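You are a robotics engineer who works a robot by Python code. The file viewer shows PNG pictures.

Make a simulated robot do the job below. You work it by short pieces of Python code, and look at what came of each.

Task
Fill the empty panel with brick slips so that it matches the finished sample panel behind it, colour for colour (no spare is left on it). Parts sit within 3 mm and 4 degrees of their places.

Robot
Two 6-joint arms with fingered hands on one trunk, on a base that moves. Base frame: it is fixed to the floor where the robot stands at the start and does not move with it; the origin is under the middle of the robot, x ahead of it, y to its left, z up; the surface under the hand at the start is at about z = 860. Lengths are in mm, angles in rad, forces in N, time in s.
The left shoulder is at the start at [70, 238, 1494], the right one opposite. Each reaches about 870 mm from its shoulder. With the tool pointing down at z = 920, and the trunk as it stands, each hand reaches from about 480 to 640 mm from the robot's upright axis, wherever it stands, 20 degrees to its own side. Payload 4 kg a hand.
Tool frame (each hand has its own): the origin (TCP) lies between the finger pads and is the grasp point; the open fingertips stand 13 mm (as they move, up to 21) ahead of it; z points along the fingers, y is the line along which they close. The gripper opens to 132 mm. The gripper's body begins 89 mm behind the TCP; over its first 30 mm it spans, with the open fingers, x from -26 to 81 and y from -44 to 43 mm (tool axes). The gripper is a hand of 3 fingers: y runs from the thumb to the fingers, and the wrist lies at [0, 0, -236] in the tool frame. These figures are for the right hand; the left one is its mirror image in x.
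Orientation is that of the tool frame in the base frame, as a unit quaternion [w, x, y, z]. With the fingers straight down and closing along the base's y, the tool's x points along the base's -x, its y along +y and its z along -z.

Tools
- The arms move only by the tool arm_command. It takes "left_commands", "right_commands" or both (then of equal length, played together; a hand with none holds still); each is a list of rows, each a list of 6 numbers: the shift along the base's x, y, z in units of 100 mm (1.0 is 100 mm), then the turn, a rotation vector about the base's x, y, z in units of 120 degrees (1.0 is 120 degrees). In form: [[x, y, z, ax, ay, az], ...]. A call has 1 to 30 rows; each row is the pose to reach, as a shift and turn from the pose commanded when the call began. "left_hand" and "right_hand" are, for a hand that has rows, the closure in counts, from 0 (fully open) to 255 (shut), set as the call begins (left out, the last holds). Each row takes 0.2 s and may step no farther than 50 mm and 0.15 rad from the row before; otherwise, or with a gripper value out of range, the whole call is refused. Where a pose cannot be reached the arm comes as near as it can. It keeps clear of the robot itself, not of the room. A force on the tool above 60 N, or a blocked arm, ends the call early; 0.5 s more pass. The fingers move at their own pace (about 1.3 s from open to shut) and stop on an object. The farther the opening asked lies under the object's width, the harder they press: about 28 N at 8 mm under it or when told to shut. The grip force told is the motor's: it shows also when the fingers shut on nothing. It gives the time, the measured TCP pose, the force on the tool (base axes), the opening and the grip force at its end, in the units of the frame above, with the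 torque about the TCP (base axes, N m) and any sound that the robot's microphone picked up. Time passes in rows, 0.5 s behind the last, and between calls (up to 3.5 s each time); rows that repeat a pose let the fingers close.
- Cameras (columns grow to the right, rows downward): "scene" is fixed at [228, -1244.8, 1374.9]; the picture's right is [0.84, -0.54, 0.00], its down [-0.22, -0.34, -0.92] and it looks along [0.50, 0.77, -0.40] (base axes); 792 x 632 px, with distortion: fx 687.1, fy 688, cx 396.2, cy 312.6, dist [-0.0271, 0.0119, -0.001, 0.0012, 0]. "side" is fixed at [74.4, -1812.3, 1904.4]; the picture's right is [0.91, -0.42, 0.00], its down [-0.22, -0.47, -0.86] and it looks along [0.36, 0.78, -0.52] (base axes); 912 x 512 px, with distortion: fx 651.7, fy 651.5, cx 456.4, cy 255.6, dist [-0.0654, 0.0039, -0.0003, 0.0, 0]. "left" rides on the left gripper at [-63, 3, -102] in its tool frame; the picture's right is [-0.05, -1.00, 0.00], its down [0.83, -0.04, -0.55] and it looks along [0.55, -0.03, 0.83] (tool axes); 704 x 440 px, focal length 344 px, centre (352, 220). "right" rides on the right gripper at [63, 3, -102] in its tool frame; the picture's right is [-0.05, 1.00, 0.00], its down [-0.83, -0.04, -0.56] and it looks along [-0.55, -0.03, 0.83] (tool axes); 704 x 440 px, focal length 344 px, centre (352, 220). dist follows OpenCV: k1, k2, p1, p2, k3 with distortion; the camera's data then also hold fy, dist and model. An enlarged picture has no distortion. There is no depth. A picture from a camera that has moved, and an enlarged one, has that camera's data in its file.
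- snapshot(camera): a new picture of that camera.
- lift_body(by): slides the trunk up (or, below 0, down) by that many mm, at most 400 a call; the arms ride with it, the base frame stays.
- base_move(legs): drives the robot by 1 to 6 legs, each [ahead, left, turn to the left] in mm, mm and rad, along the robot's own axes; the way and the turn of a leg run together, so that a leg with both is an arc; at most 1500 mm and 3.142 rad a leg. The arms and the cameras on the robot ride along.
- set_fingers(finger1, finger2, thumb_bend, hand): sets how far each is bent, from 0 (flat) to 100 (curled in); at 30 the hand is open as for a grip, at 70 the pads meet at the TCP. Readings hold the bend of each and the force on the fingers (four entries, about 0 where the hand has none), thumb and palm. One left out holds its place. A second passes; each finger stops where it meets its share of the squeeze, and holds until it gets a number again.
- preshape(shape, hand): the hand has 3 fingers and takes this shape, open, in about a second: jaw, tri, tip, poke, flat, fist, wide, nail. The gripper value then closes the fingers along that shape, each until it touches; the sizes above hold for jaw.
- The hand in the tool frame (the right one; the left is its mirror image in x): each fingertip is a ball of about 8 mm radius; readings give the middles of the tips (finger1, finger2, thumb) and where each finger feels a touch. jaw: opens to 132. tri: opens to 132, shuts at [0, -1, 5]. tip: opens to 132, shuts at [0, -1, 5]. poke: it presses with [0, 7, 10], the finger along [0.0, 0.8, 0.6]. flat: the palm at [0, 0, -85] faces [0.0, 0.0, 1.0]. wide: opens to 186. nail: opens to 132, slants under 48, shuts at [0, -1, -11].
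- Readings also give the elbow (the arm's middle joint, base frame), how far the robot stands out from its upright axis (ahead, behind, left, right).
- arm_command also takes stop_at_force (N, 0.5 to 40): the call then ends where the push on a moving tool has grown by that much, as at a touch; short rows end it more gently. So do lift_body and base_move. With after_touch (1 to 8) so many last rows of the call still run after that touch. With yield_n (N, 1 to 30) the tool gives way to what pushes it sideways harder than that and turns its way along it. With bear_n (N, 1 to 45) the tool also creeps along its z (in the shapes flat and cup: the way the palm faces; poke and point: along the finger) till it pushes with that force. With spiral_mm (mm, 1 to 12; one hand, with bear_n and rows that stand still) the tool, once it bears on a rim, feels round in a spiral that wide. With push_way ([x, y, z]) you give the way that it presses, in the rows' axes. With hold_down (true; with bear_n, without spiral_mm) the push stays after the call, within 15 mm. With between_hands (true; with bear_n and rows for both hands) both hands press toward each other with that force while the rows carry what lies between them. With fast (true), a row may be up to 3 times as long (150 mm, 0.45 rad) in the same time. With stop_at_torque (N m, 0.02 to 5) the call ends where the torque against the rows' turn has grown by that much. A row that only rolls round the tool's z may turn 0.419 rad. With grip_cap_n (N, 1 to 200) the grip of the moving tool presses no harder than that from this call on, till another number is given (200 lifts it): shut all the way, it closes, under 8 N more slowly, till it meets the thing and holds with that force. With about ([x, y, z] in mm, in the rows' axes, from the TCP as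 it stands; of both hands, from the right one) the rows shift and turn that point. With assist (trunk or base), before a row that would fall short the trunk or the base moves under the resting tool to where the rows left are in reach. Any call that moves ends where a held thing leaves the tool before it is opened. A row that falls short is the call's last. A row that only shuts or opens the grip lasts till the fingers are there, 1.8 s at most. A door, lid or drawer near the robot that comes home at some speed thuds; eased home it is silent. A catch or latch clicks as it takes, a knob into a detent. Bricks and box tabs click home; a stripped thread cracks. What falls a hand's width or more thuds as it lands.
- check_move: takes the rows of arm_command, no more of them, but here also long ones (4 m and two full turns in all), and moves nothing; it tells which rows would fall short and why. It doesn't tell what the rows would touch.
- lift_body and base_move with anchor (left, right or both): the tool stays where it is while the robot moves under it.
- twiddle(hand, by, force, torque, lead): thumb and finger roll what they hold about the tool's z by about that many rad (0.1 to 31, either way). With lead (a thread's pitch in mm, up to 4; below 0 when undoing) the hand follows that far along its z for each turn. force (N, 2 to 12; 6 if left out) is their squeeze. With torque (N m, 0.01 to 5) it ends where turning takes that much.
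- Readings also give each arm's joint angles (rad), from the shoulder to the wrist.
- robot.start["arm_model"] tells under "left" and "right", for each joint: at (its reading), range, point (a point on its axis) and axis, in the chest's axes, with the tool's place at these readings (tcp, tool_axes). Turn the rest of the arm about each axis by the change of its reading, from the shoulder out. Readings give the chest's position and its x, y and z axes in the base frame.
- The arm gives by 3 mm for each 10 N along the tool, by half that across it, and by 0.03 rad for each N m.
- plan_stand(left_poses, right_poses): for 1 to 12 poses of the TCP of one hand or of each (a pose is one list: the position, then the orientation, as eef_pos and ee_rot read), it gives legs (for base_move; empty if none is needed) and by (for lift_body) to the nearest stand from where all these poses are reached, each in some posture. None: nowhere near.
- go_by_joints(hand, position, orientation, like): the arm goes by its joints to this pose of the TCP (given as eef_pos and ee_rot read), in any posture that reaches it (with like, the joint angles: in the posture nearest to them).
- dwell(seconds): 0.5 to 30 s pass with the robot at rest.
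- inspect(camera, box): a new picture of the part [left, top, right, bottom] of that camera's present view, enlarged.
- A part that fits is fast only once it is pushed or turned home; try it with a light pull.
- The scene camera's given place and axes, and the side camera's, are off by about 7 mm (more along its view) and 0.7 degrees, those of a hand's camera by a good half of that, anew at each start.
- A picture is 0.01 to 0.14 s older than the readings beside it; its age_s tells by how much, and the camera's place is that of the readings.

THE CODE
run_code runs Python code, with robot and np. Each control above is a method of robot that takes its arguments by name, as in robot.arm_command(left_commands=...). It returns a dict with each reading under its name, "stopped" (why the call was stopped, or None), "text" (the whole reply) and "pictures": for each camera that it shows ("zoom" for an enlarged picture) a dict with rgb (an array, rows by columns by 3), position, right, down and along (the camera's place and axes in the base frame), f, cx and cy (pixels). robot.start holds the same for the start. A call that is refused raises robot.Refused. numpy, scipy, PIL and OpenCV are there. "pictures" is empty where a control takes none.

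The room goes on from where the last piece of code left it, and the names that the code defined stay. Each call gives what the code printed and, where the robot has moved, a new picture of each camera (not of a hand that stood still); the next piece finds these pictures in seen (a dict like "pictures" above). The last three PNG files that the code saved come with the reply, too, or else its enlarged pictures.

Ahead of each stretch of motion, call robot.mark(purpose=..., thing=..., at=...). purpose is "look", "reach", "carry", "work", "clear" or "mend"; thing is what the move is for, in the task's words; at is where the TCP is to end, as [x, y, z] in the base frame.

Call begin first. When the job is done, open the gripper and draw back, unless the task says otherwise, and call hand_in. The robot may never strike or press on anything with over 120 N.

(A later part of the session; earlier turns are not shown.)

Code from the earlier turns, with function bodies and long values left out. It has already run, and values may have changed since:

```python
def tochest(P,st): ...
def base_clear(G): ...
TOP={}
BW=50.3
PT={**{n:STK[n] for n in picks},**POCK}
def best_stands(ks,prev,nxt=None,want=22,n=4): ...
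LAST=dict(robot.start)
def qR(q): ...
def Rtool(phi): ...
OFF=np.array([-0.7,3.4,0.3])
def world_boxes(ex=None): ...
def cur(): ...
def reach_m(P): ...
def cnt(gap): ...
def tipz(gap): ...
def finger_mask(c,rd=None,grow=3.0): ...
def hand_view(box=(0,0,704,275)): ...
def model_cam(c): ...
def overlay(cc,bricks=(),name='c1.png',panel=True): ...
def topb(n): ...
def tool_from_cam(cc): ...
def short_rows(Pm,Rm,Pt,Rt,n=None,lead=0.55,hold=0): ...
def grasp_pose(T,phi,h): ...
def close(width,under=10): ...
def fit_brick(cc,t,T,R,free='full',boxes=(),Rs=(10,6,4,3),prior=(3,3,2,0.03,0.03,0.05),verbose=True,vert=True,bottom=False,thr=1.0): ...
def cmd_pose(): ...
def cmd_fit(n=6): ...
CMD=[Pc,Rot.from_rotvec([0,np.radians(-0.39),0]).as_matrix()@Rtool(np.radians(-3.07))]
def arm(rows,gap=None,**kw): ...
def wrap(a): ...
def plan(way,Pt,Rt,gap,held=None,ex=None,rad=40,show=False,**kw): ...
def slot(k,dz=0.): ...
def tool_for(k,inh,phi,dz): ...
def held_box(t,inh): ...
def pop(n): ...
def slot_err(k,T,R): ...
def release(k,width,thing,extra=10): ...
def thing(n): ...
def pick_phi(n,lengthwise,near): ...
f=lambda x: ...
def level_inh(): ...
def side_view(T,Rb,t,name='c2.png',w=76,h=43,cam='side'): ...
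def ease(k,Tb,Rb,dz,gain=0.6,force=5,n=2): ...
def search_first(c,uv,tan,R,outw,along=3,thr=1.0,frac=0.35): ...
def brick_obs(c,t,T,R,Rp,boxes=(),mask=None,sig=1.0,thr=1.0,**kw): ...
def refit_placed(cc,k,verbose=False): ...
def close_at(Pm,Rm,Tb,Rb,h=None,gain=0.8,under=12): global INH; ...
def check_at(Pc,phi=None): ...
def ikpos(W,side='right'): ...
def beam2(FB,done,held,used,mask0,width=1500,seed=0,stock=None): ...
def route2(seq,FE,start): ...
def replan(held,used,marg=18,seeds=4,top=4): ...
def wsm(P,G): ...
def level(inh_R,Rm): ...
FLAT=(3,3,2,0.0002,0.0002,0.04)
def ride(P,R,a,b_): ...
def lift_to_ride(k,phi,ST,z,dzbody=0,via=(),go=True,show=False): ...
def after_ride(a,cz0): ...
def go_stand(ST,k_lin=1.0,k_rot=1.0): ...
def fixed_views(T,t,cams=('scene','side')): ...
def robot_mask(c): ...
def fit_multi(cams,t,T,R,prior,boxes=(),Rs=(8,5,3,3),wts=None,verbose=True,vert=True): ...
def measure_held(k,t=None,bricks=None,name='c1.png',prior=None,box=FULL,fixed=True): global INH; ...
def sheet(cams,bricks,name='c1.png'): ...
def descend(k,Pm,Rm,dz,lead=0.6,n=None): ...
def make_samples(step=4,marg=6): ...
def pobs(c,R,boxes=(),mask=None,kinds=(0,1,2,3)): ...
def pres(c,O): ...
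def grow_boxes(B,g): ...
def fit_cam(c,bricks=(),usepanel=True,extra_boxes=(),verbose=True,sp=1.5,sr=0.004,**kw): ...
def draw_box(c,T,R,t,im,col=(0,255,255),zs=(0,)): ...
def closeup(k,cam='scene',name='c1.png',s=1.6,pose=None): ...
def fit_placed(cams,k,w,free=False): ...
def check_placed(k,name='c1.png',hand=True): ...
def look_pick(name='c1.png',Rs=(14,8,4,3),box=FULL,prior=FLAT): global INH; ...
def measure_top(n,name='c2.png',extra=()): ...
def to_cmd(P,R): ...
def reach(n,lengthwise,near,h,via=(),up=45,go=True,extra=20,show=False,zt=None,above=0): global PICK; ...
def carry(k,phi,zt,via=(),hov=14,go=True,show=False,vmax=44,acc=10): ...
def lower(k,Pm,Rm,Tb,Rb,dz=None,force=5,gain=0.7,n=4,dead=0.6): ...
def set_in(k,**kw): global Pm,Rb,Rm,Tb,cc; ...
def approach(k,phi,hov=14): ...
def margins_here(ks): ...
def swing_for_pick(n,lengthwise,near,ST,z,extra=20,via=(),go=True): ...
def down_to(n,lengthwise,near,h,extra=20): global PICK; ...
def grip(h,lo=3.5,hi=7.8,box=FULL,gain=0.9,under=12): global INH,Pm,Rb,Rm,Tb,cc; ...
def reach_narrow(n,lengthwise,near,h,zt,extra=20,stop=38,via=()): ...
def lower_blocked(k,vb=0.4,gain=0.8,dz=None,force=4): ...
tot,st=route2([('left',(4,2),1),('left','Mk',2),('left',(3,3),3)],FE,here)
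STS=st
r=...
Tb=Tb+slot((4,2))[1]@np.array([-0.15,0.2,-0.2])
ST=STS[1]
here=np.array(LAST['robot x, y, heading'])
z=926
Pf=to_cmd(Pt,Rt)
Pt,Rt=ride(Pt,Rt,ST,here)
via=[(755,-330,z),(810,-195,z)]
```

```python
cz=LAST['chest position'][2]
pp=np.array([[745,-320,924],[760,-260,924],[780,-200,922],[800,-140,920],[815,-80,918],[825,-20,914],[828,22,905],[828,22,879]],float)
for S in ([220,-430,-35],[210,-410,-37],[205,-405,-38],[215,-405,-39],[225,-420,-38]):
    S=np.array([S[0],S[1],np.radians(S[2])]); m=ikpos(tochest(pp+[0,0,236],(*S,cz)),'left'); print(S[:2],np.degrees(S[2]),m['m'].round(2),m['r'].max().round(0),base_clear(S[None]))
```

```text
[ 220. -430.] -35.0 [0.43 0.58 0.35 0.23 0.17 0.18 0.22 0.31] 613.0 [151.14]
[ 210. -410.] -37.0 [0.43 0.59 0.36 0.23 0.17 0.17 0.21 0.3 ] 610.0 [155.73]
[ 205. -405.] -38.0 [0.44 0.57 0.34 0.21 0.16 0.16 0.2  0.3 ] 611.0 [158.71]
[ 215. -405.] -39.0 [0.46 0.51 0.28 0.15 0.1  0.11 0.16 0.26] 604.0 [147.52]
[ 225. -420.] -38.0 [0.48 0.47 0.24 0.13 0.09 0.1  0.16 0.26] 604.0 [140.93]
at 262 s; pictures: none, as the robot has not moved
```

```python
ST=np.array([218,-425,np.radians(-35.5)]); z=927
Pt=np.array([762,-470,z],float); Rt=Rtool(np.radians(-122))
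rows,ok=plan([np.r_[CMD[0][:2],z]],Pt,Rt,70,rad=[((z-CMD[0][2])*0.7,110)],v0=5,v1=6,s_rot=(22,0))
if ok:
    robot.mark(purpose='reach',thing=thing('Mk'),at=[float(v) for v in Pf])
    r=arm(rows,BW+20)
    if r['stopped'] is None:
        r=go_stand(ST,k_lin=1.01); margins_here(['Mk'])
        if r['stopped'] is None:
            r=reach('Mk',False,-158,3.6,zt=CMD[0][2]-6,via=[(798,-150,922)])
            if r is not None and r['stopped'] is None: cc,Pm,Rm,Tb,Rb=look_pick()
```

```text
11 rows; clear [11, 23, 30, 24, 24, 24, 25, 25, 25, 25, 25] reach min 0.09 r max 606.0 | every row is in reach
t 265.6 stop None pos [763.1, -469.9, 926.6] phi -121.84 tilt [-0.82  0.07] F [-0.9, 0.1, 0.3] T [0.0, 0.04, 0.03] gap 68.7 grip 0.1
   reading-cmd [ 1.1  0.1 -0.4] [0.07 0.82 0.15]
stand 219.5 -423.3 -35.12 stop None
asked [-10.71 107.46   5.52] got [ -9.1 108.1   5.9]
t 267.4 stop None pos [740.7, -309.2, 927.2] phi -115.99 tilt [-0.8  -0.23] F [0.2, -0.3, 0.1] T [0.01, 0.01, -0.01] gap 68.7 grip 0.1
cmd [ 740.29 -310.91  927.76] (rode) [ 743.76 -307.38  927.  ] reading-cmd [ 0.41  1.71 -0.56] [-0.23  0.8   0.11]
{'Mk': 25}
to [828.28  23.28 879.7 ] phi -157.9
12 rows; clear [55, 54, 53, 52, 51, 50, 30, 29, 23, 31, 15, 7] reach min 0.14 r max 610.0 | every row is in reach
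t 270.7 stop None pos [827.9, 22.7, 879.7] phi -157.98 tilt [-0.65  0.34] F [-0.4, -0.3, -0.2] T [0.03, 0.01, -0.02] gap 68.7 grip 0.0
   reading-cmd [-0.38 -0.58  0.  ] [ 0.34  0.65 -0.1 ]
slip vs model [-2.22 -0.56  0.53] n 107 | in tool [-0.77  0.7  -0.29] yaw 0.31 depth of the pinch 4.6
at 271 s; pictures: scene, right, left, side, c1.png
```

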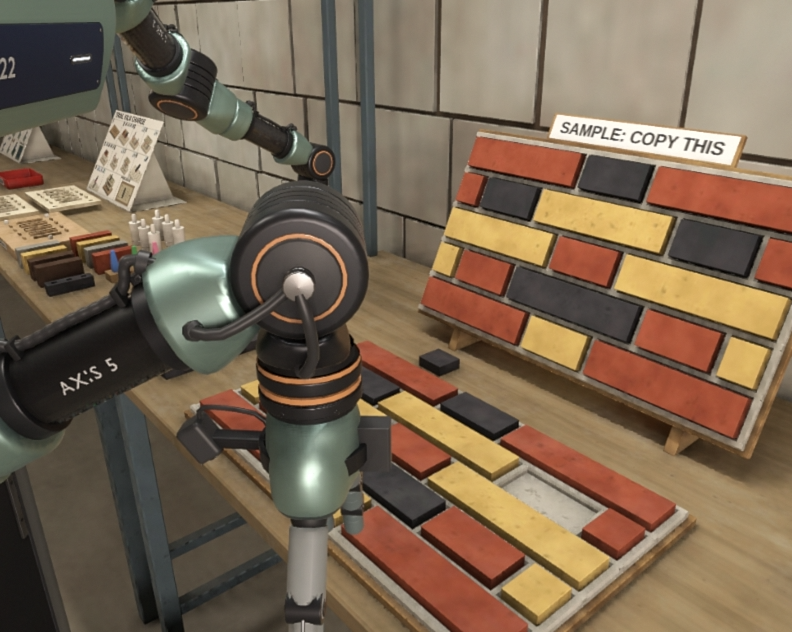

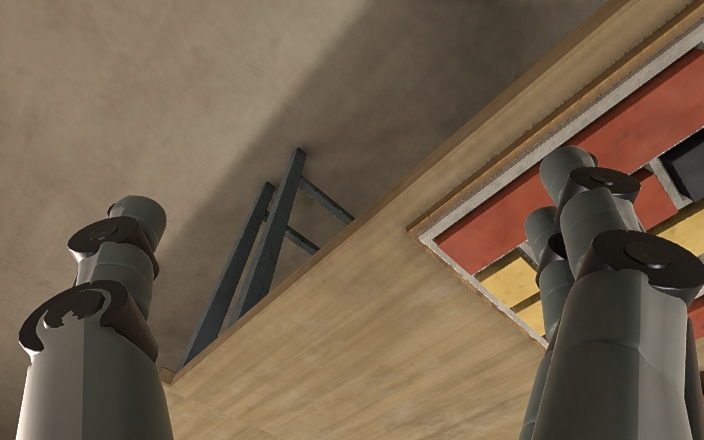

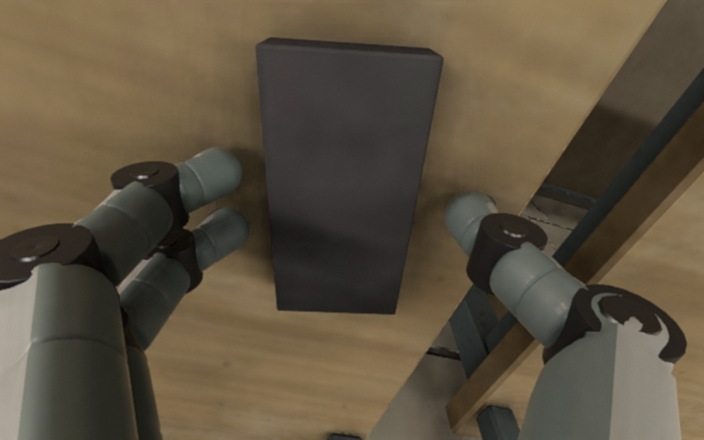

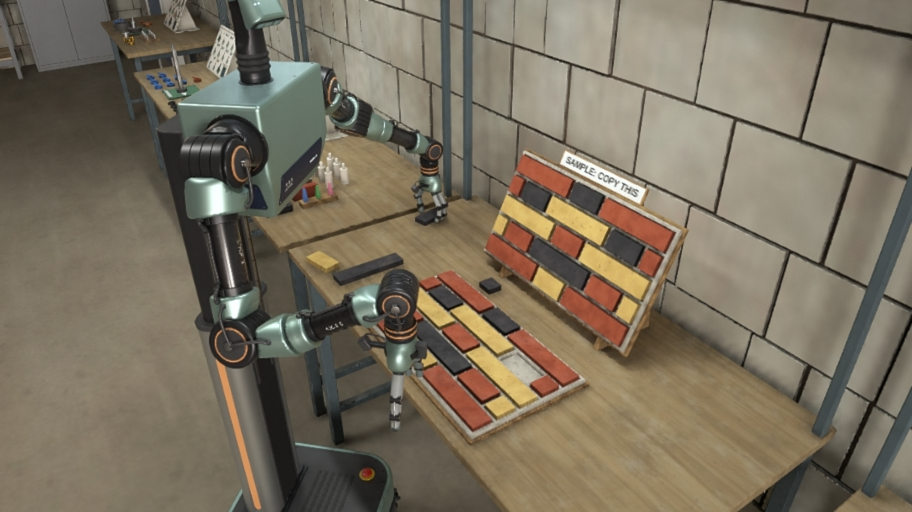

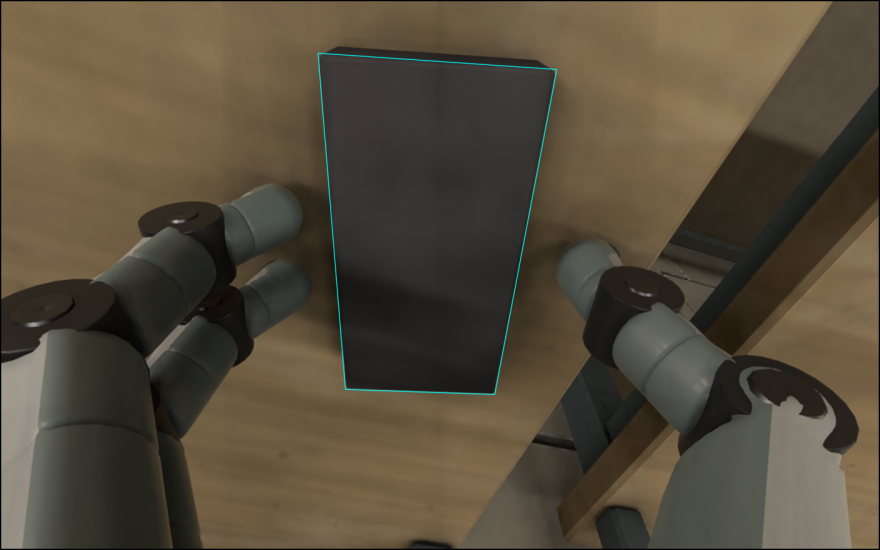

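```python
grip(4.0,lo=2.8)
here=np.array(LAST['robot x, y, heading'])
ST=best_stands([(3,3)],here,None,want=27,n=5)
lift_to_ride((3,3),-82,ST,930,via=[(800,-150,924),(745,-330,928)],go=False,show=True)
```

```text
close, shift [-0.3  -1.1   0.53] 0.0
t 271.8 stop None pos [827.3, 22.1, 879.3] phi -157.98 tilt [-0.63  0.23] F [0.4, -0.8, 0.5] T [0.01, 0.01, -0.01] gap 46.5 grip 28.0
   reading-cmd [-0.67 -0.09 -0.93] [ 0.23  0.63 -0.1 ]
[[-12.4, 30.6, 4.9], [11.9, 31.6, 5.0], [0.1, -30.8, 3.2]] [11.7, 12.0, 0.0, 0.0, 23.4, 0.0]
slip vs model [-3.47 -1.35  1.46] n 63 | in tool [-1.84  0.01  0.53] yaw 0.29 depth of the pinch 3.8
(220, -470, -50) margin 29.0 travel 150.0 clear [138.] [28]
(220, -450, -53) margin 27.0 travel 151.0 clear [132.] [27]
(230, -450, -53) margin 32.0 travel 153.0 clear [122.] [32]
(230, -430, -56) margin 29.0 travel 158.0 clear [116.] [29]
(240, -440, -53) margin 27.0 travel 151.0 clear [111.] [26]
to [ 779.76 -612.37  930.  ] -67.1
[[ 827.97   22.19  887.22 -157.89    8.39    0.28  604.94]
 [ 827.92   21.85  903.56 -157.89   24.73    0.22  595.95]
 [ 826.35   12.22  916.64 -157.89   37.81    0.16  583.36]
 [ 822.57  -11.11  924.56 -156.27   45.73    0.12  565.64]
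 [ 816.96  -45.58  927.25 -152.89   48.42    0.11  545.27]
 [ 809.78  -88.18  926.26 -147.78   47.43    0.13  524.43]
 [ 801.1  -131.28  925.43 -141.68   46.6     0.19  505.05]
 [ 790.96 -174.08  925.21 -134.86   46.38    0.28  487.43]
 [ 779.46 -216.53  925.56 -127.49   46.73    0.42  471.87]
 [ 767.43 -258.82  926.39 -119.76   47.56    0.57  459.3 ]
 [ 759.8  -302.07  927.16 -111.87   18.67    0.45  454.16]
 [ 756.42 -345.89  927.78 -104.     19.29    0.36  456.61]
 [ 756.31 -389.87  928.28  -96.32   19.8     0.31  465.75]
 [ 758.73 -433.77  928.7   -89.02   20.22    0.28  480.62]
 [ 763.17 -477.53  929.04  -82.3    20.56    0.24  500.33]
 [ 768.53 -521.13  929.35  -76.33   20.78    0.15  523.57]
 [ 773.16 -558.82  929.62  -71.92   21.05    0.09  545.71]
 [ 776.58 -586.58  929.82  -69.19   21.24    0.08  563.11]
 [ 778.78 -604.44  929.94  -67.69   21.37    0.07  574.74]
 [ 779.76 -612.37  930.    -67.1    21.42    0.07  580.01]]
20 rows; clear [8, 25, 38, 46, 48, 47, 47, 46, 47, 48, 19, 19, 20, 20, 21, 21, 21, 21, 21, 21] reach min 0.07 r max 605.0 | every row is in reach
at 272 s; pictures: scene, left, side, c2.png
```

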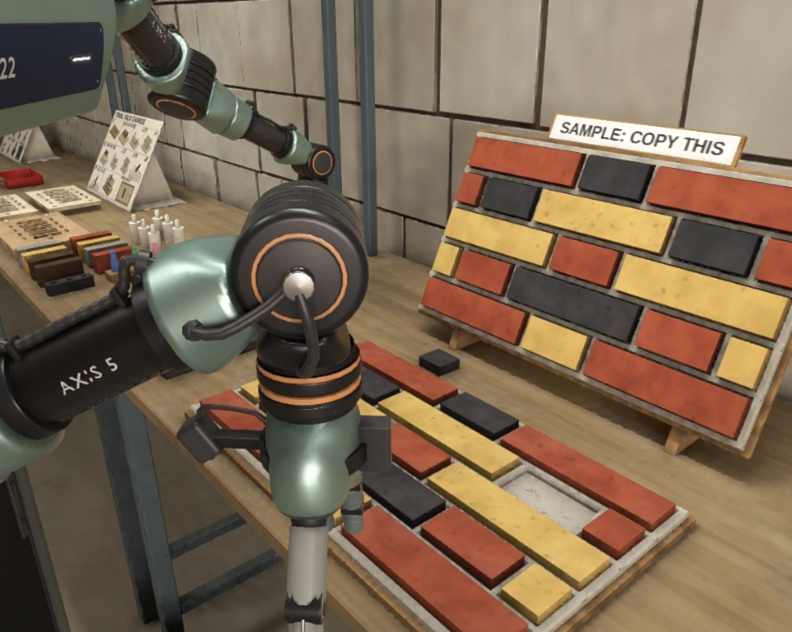

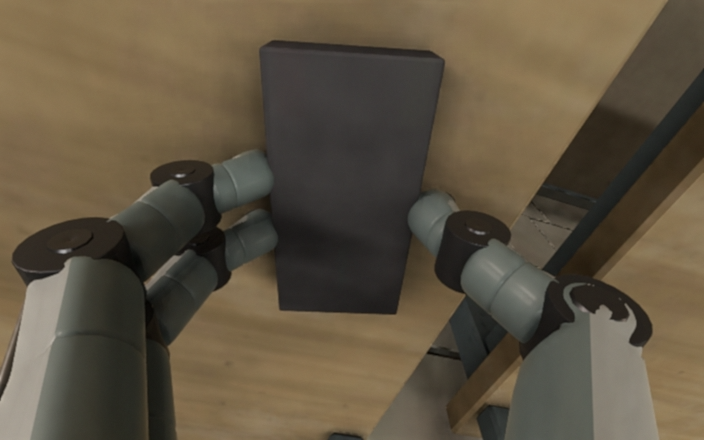

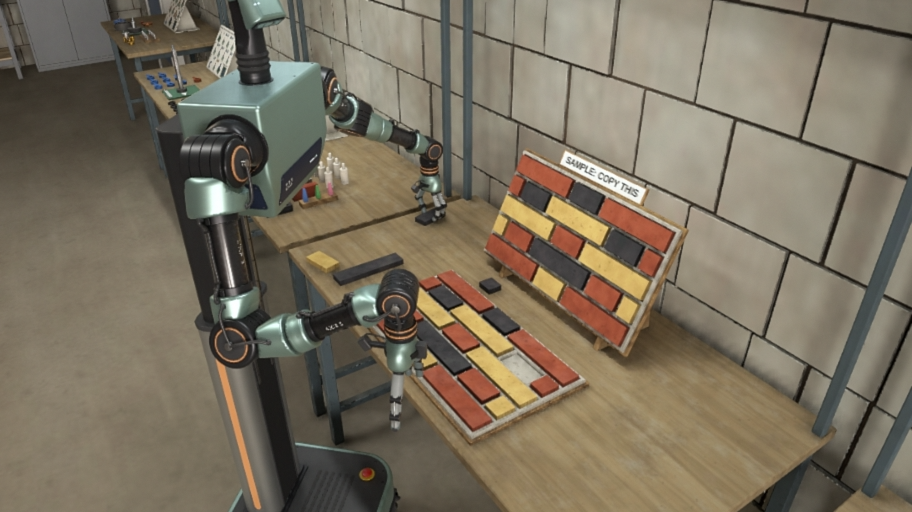

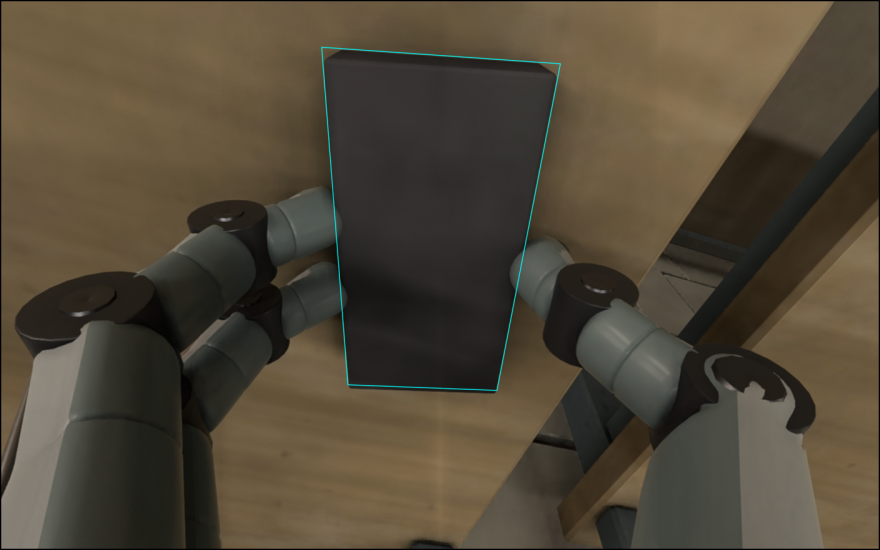

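```python
Tq,Rq=fit_brick(cc,'M',Pm+Rm@np.array([0.4,0,0.6]),Rb,boxes=[],Rs=(3,3),prior=FLAT,verbose=False); print((Tq-Pm)@Rm)
INH=((Tq-Pm)@Rm,Rm.T@Rq)
ST=np.array([215,-480,np.radians(-49)]); print(int(wsm(PT[(3,3)]+OFF,ST)[0]),base_clear(ST[None]))
r=lift_to_ride((3,3),-82,ST,930,via=[(800,-150,924),(745,-330,928)])
if r is not None and r['stopped'] is None:
    r=go_stand(ST); margins_here([(3,3)])
    if r['stopped'] is None:
        r=approach((3,3),-82,8+(5.2-INH[0][2])+5)
        if r is not None: cc,Pm,Rm,Tb,Rb=measure_held((3,3))
```

```text
[0.31 0.02 0.51]
27 [145.47]
to [ 779.63 -613.21  930.  ] -68.1
21 rows; clear [8, 23, 36, 45, 48, 48, 47, 46, 47, 47, 28, 19, 20, 20, 20, 21, 21, 21, 21, 21, 21] reach min 0.07 r max 605.0 | every row is in reach
t 277.1 stop None pos [778.4, -612.7, 929.3] phi -67.98 tilt [-0.58 -1.27] F [-0.7, -0.2, -1.3] T [0.02, -0.02, 0.03] gap 46.4 grip 27.6
   reading-cmd [-1.23  0.51 -0.7 ] [-0.73  0.34  0.12]
[12.5, 12.5, 0.1, 0.0, 25.1, 0.0]
stand 210.8 -481.0 -49.45 stop None
asked [ -4.5  -56.4  -13.88] got [ -8.7  -57.4  -14.32]
t 278.9 stop None pos [709.5, -800.9, 929.8] phi -82.45 tilt [-0.76 -0.86] F [-0.3, -0.8, -0.8] T [-0.01, -0.04, -0.02] gap 46.4 grip 27.7
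cmd [ 711.11 -801.53  929.9 ] (rode) [ 706.6  -803.29  930.  ] reading-cmd [-1.61  0.63 -0.1 ] [-0.4   0.39 -0.03]
{'(3, 3)': 33}
approach [ -0.35   2.74 -20.69]
t 280.0 stop None pos [710.3, -799.3, 910.1] phi -81.88 tilt [-0.75 -0.87] F [-0.5, 0.2, -2.0] T [-0.01, 0.01, -0.01] gap 46.4 grip 27.6
   reading-cmd [-0.46 -0.51  0.89] [-0.4   0.39  0.1 ]
cam [ 0.91  1.5  -1.92] [-0.02  0.26 -0.15] n [0, 0, 50, 22] [7, 8, 1, 42, 28, 34, 22, 36, 42] med [None, None, 0.17320508075688773, 0.17320508075688773] sd [0.22 0.14 0.09]
hand cam only [ 0.12 -0.26 16.97] [-0.83 -0.09  0.01]
fixed only    [ 2.22 -0.35 17.51] [-0.19 -0.23  0.06]
multi [ 0.06 -0.97  0.6 ] [ 0.23 -0.35  0.25] n [62, 44, 63] med [0.71, 0.56, 0.48] sd [0.06 0.1  0.08] [0.07 0.18 0.09]
in hand [-0.74  0.16  0.25] | OFF THE POCKET (u,v,z) [ 1.09 -0.33 17.56] deg [-0.45  0.09  0.26]
   camera-cmd [ 1.97  0.29 -1.11] [-0.39  0.69  0.02]
at 280 s; pictures: scene, right, left, side, c1.png
```

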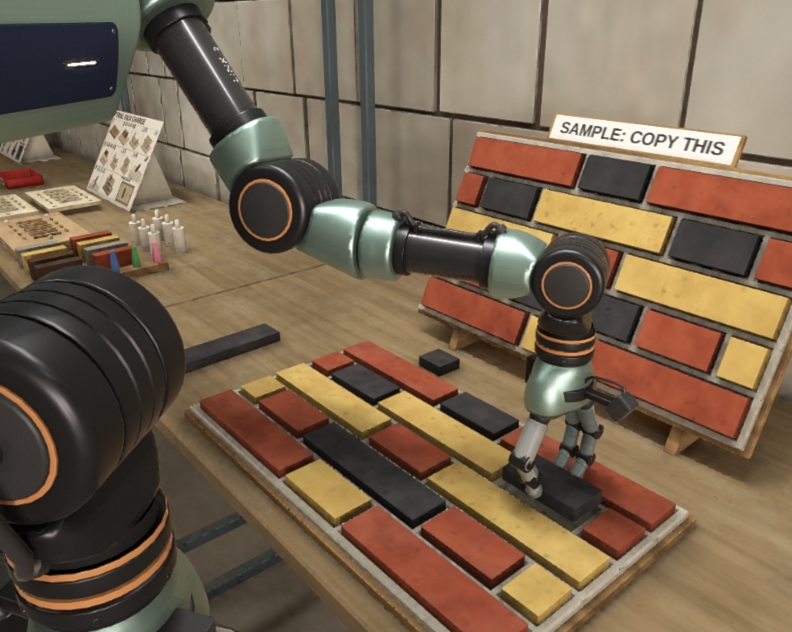

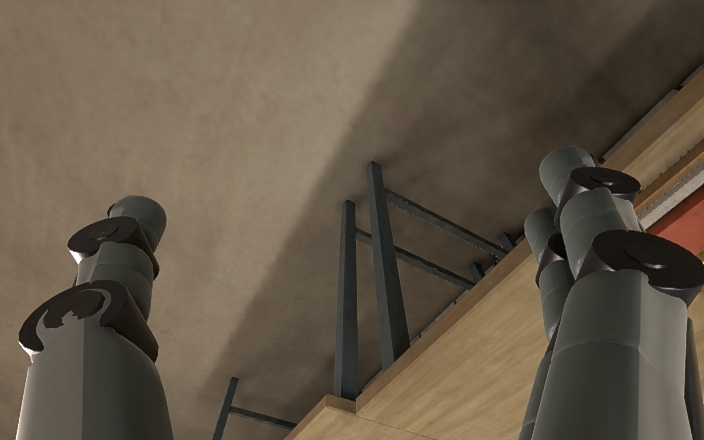

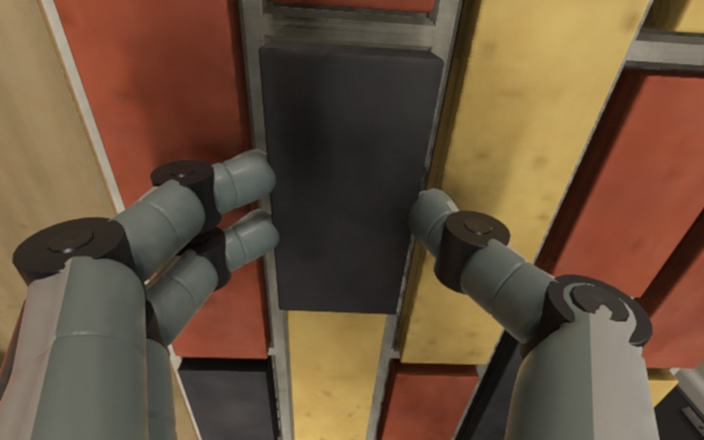

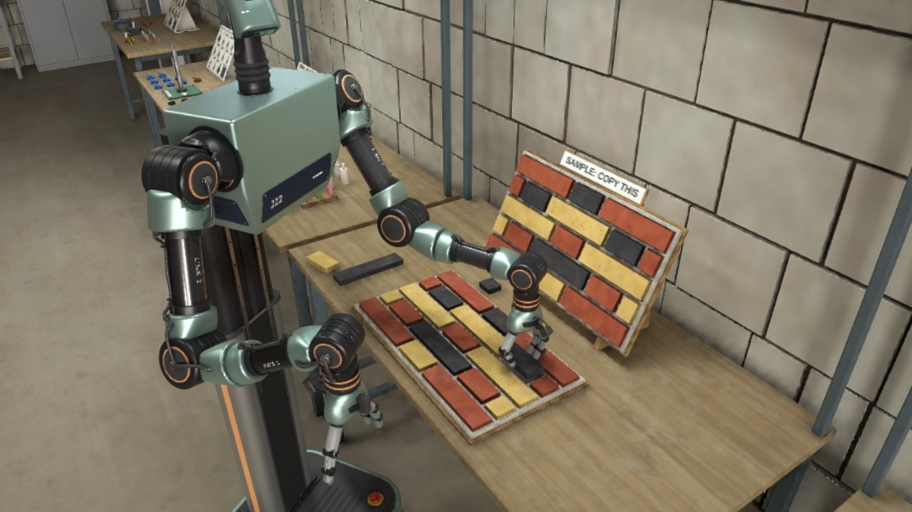

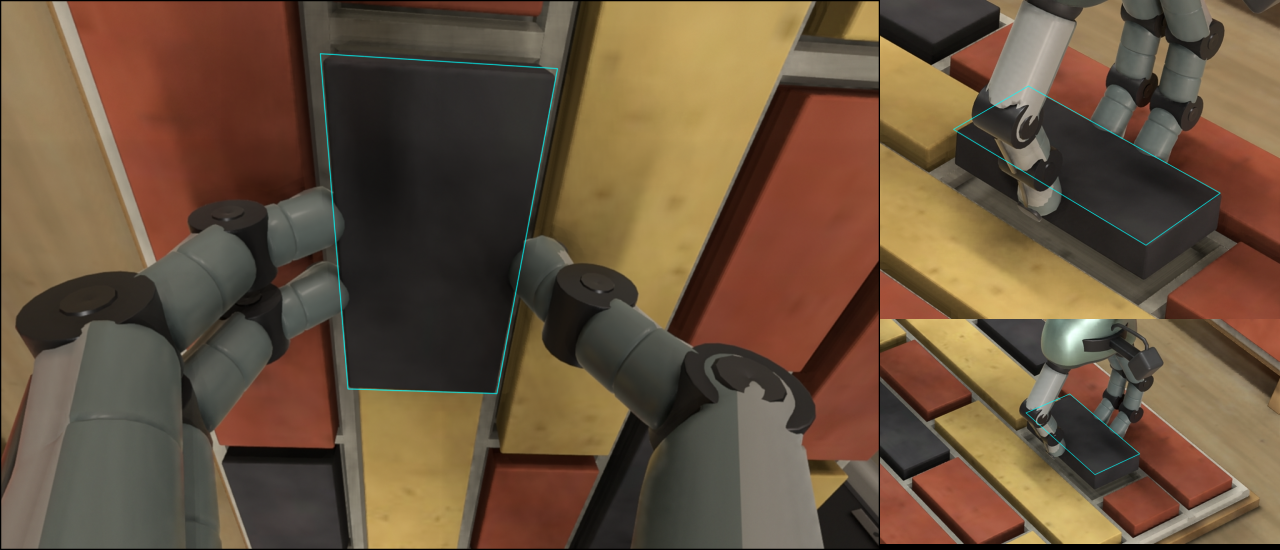

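```python
k=(3,3)
r=lower_blocked(k,dz=12.3,gain=0.8,vb=0.2)
cc,Pm,Rm,Tb,Rb=measure_held(k)
```

```text
lower [ 0.3   0.92 -5.26] to dz 12.3
t 281.0 stop None pos [710.2, -795.7, 903.5] phi -81.88 tilt [-0.84 -0.79] F [-0.1, 0.3, -2.0] T [-0.02, 0.01, 0.01] gap 46.4 grip 27.3
   reading-cmd [-0.87  2.17 -0.44] [-0.33  0.48  0.1 ]
[12.6, 12.6, 0.0, 0.0, 25.1, 0.2]
cam [ 0.95 -1.61 -1.52] [ 0.25  0.08 -0.06] n [0, 0, 39, 18] [8, 8, 39, 29, 35, 18, 29, 35] med [None, None, 0.0, 0.31622776601683794] sd [0.21 0.16 0.12]
hand cam only [ 2.51 -0.9  11.92] [ 2.22  1.79 -0.51]
fixed only    [ 0.39 -1.08 11.18] [-0.24 -0.19 -0.03]
multi [ 0.16  0.01 -0.13] [-0.53  1.52  0.13] n [68, 15, 27] med [0.2, 0.87, 0.3] sd [0.06 0.08 0.08] [0.12 0.24 0.09]
in hand [-1.78  0.35 -0.31] | OFF THE POCKET (u,v,z) [ 2.52 -0.73 11.79] deg [ 0.64  1.46 -0.4 ]
   camera-cmd [ 1.12 -1.11 -2.17] [-0.03  0.64 -0.  ]
at 281 s; pictures: scene, left, side, c1.png
```

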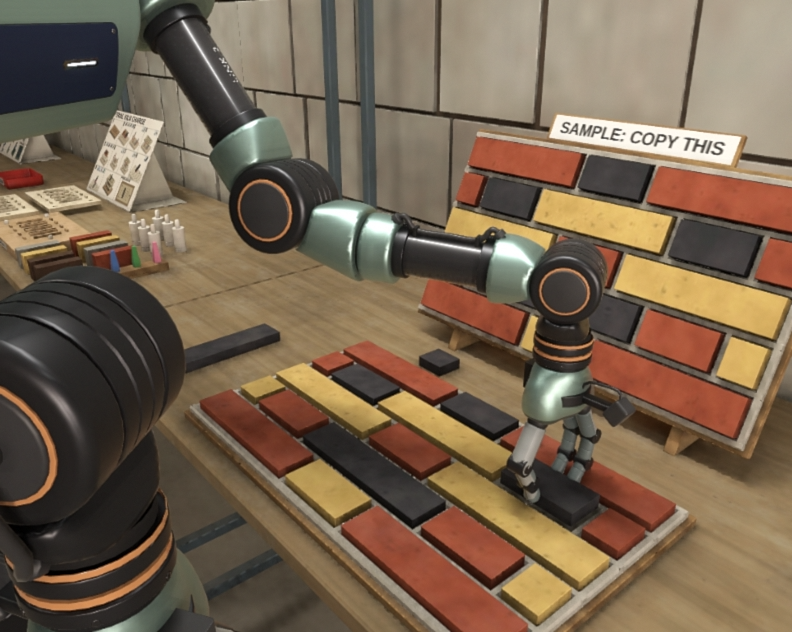

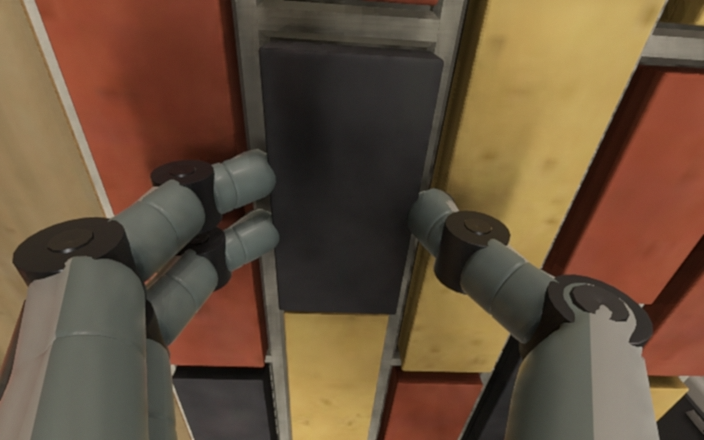

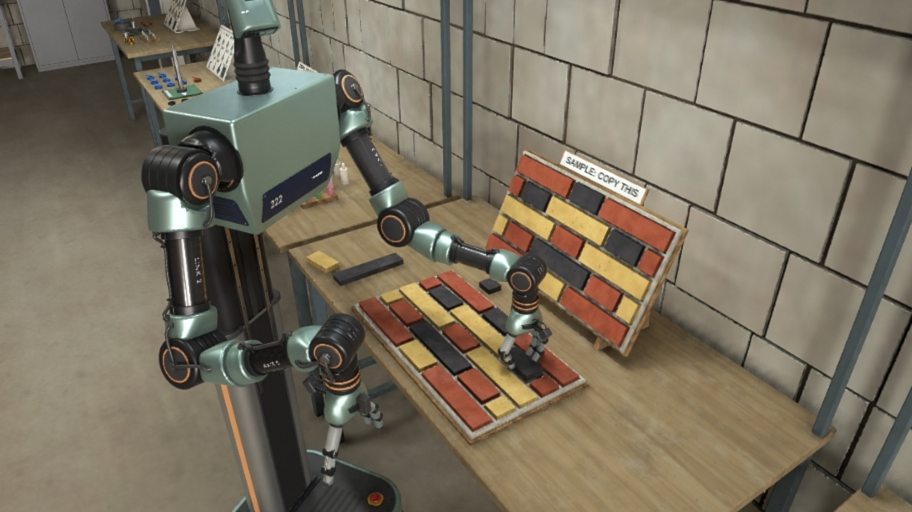

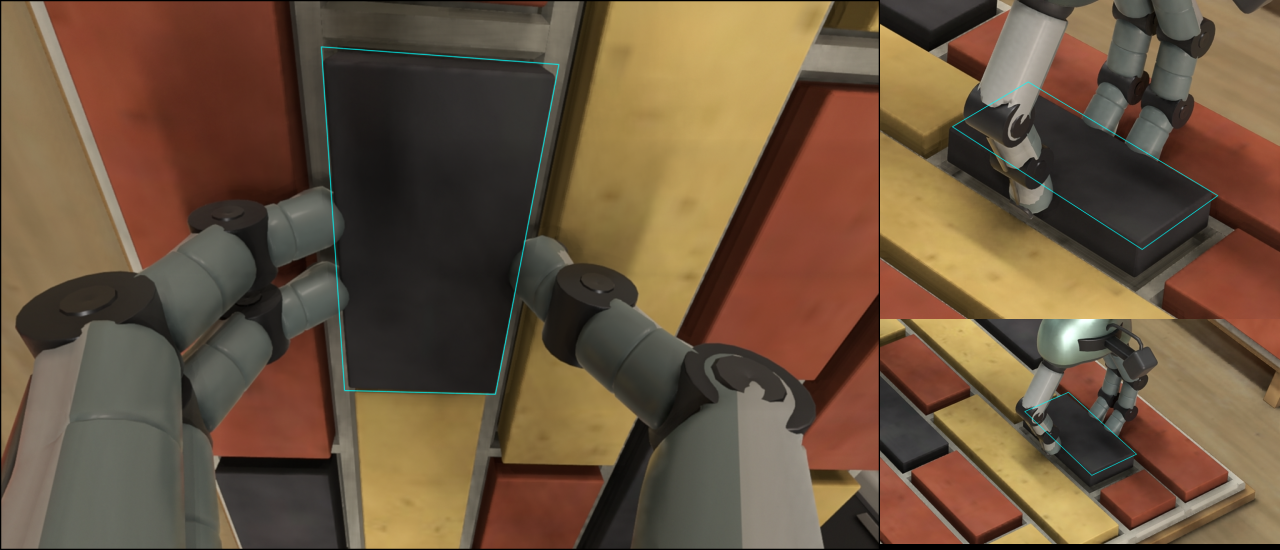

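```python
k=(3,3)
Tg=Pm+Rm@np.array([0.31,0.1,0.5]); print('from grip',slot_err(k,Tg,Rb)[0])
F=fixed_views(Tg,'M'); R0=slot(k)[1]
for sh in (-1.5,0,1.5):
    T2,R2=fit_multi(F,'M',Tg+R0[:,0]*sh,R0,(2,2,1.5,0.01,0.01,0.03),world_boxes(),Rs=(5,3,3),verbose=False); print('fixed',*slot_err(k,T2,R2))
closeup(k,'scene','c2.png',1.5,pose=(T2,R2)); sheet([cc]+F,[('M',T2,R2)],'c1.png')
```

```text
from grip [ 0.44 -1.01 10.98]
fixed [-0.83 -0.28 10.35] [-0.13 -0.26  0.06]
fixed [ 0.27 -0.9  11.  ] [-0.27 -0.16  0.04]
fixed [ 0.31 -0.95 11.04] [-0.27 -0.16  0.03]
at 281 s; pictures: c2.png, c1.png
```

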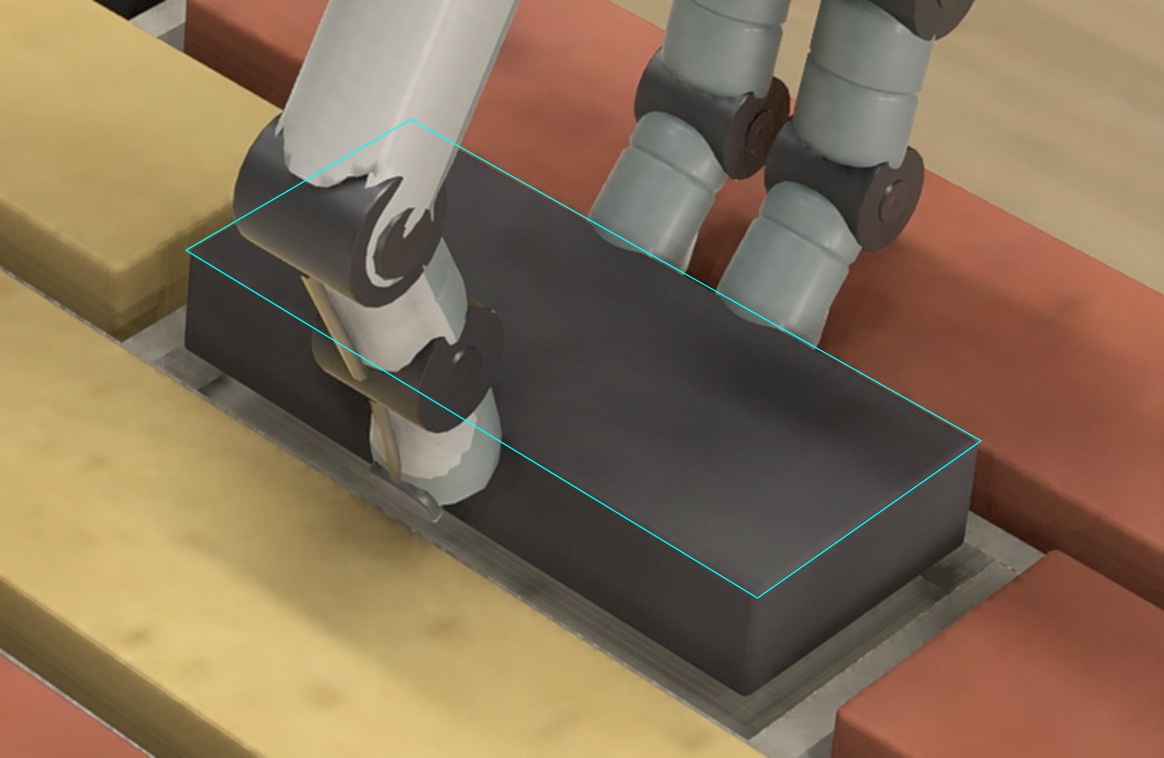

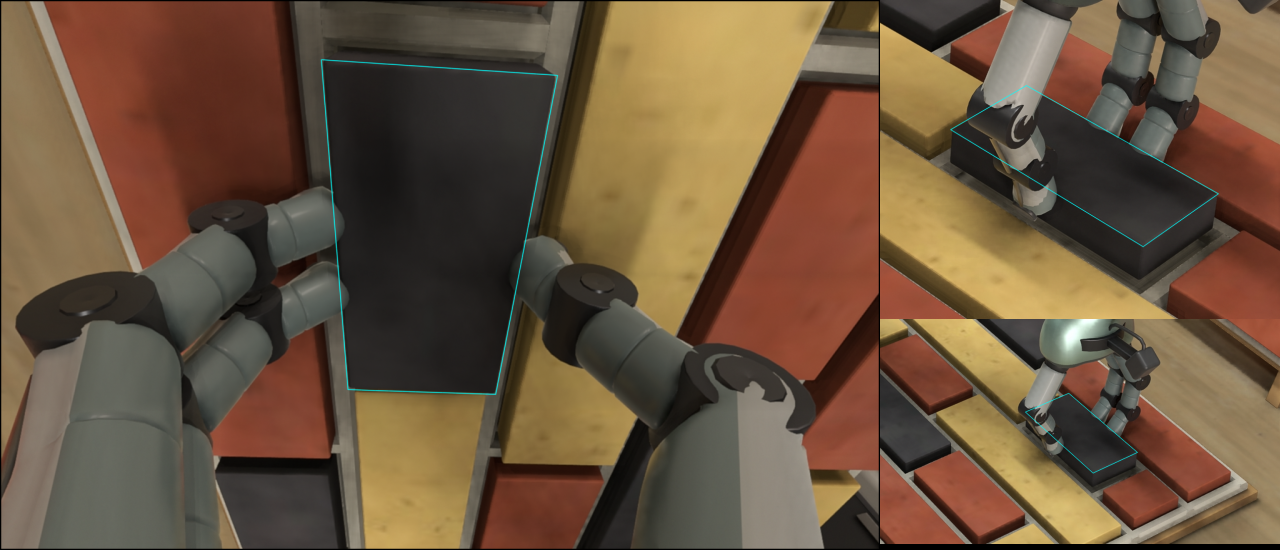

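```python
robot.mark(purpose='clear',thing=thing('Mk'),at=[float(v) for v in CMD[0]+[0,0.8,1.5]])
r=arm([[0.0,0.008,0.015,0,0,0]],BW+8); print(r['left_fingertips'],r['left_finger forces'])
cams=check_placed((3,3)); closeup((3,3),'scene','c2.png',1.5)
```

```text
t 281.7 stop None pos [711.4, -796.7, 906.1] phi -81.88 tilt [-0.75 -0.87] F [-0.6, 0.3, 0.6] T [-0.04, -0.02, -0.01] gap 50.3 grip 0.1
   reading-cmd [0.33 0.37 0.66] [-0.4   0.39  0.1 ]
[[-12.0, 33.2, 5.3], [11.6, 33.7, 4.7], [0.2, -32.1, 3.2]] [0.0, 0.0, 0.0, 0.1, 0.0, 0.0]
cam [ 1.22  0.19 -1.71] [ 0.11  0.1  -0.11] n [0, 0, 35, 39] [9, 8, 61, 31, 32, 14, 34, 42] med [None, None, 0.1, 0.1] sd [0.18 0.16 0.11]
PLACED (3, 3) flat fit [-1.15 -0.46] -0.25 [(84, 1.29), (49, 0.41), (77, 0.2)] | free fit [-1.33 -0.38 -0.4 ] [ 0.55  0.16 -0.2 ]
at 282 s; pictures: scene, left, side, c1.png, c2.png
```

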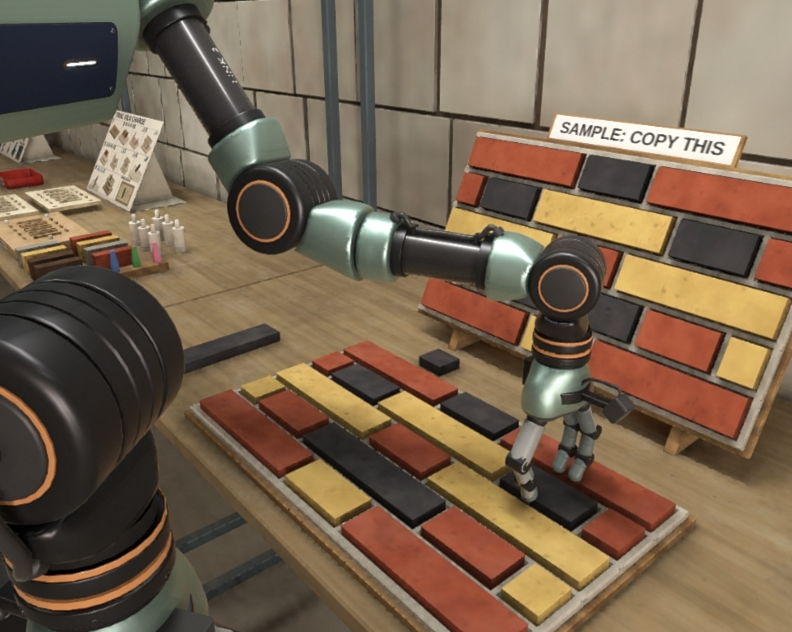

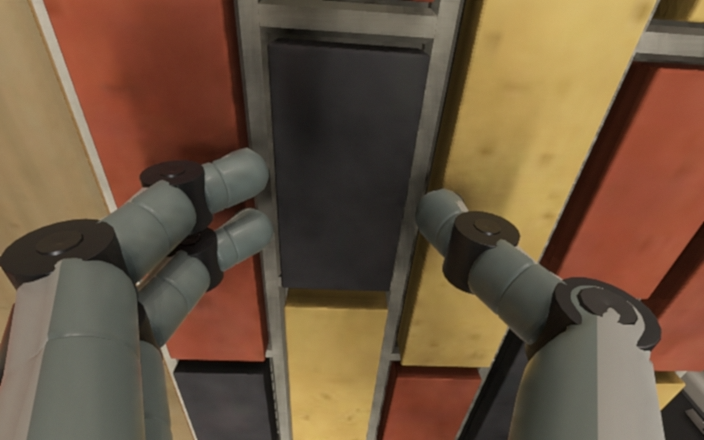

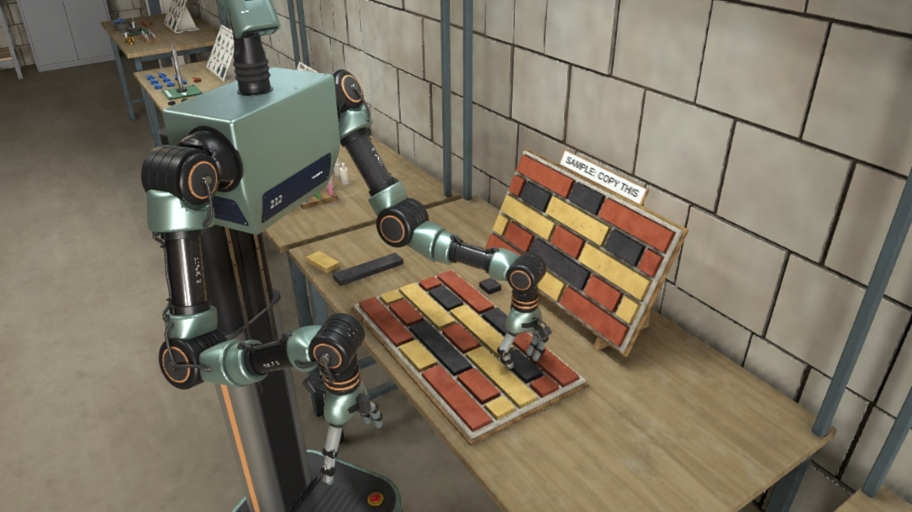

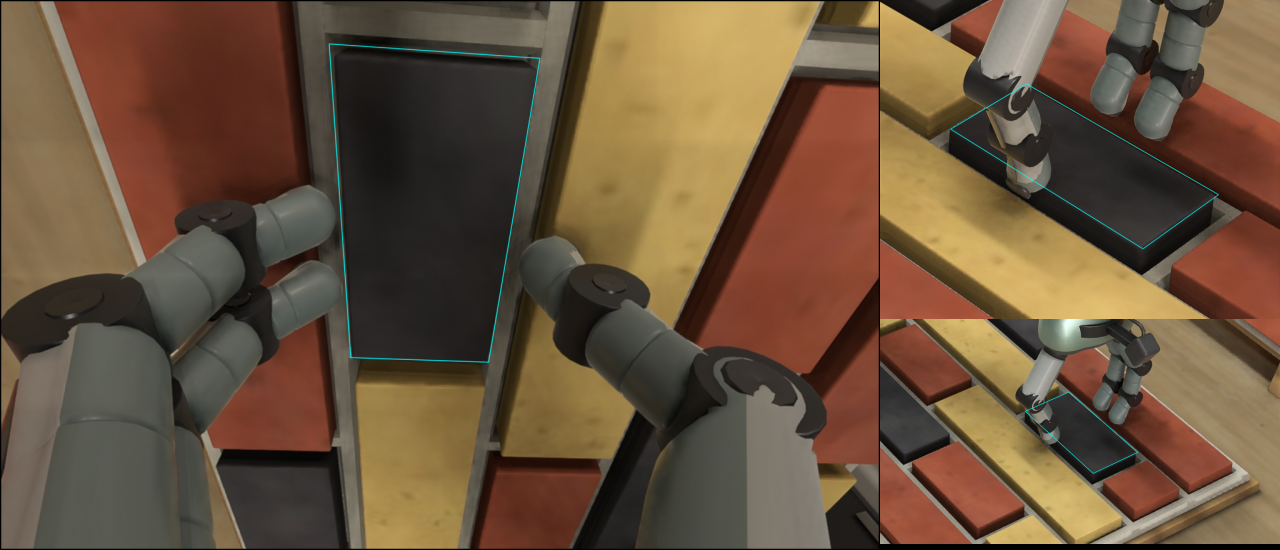

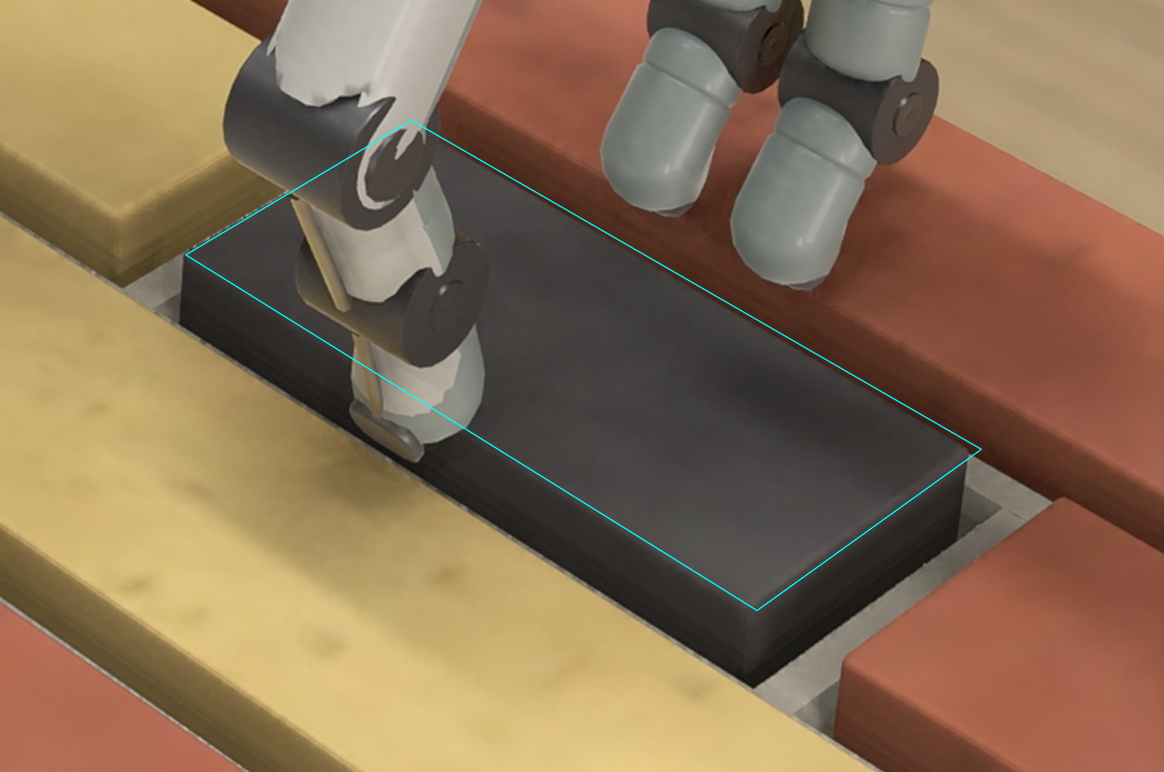

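```python
print(LAST['right_eef_pos'],LAST['right_finger_gap'])
for P in ([700,-690,1030],[700,-600,1030],[690,-640,1020],[680,-520,1020],[700,-720,1000]):
    m=reach_m(np.array([P],float)); print(P,m['m'],m['r'])
Pt=np.array([700,-640,1025.]); 
rows,ok=plan([np.r_[CMD[0][:2],965]],Pt,Rtool(np.radians(-82)),132,rad=[(35,60)],v0=6,v1=3,show=True)
```

```text
[246.5, -998.1, 1025.0] 131.9
[700, -690, 1030] [-0.02] [450.06]
[700, -600, 1030] [-0.04] [392.86]
[690, -640, 1020] [-0.03] [415.29]
[680, -520, 1020] [0.15] [344.7]
[700, -720, 1000] [0.09] [484.17]
[[ 711.07 -797.07  915.89  -81.98   12.87    0.09  585.61]
 [ 711.03 -796.6   936.2   -81.98   33.18    0.08  575.02]
 [ 710.33 -786.56  957.75  -81.98   54.72    0.07  557.01]
 [ 708.57 -761.68  977.05  -81.99   74.03    0.07  529.02]
 [ 705.95 -724.42  992.75  -81.99   89.73    0.1   493.81]
 [ 703.48 -689.41 1006.13  -82.    103.1     0.05  462.15]
 [ 701.67 -663.66 1015.96  -82.    113.38    0.    439.46]
 [ 700.51 -647.19 1022.25  -82.    119.67   -0.02  425.25]
 [ 700.   -640.   1025.    -82.    122.41   -0.03  419.13]]
9 rows; clear [13, 33, 55, 74, 90, 103, 113, 120, 122] reach min -0.03 r max 586.0 | left hand would fall short: row 8, 9 (row 8: joint 5 at its end (1 is at the shoulder); short by 11.0 mm and 0.0 rad; no clear posture reaches the last pose from here; it does with the base -71.0 mm ahead and 71.0 to the left; it does with the tool turned by [0.035, -0.262, 0.0] rad about the base axes; with assist the robot looks for a place from which the rows are in reach)
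at 282 s; pictures: scene, side
```

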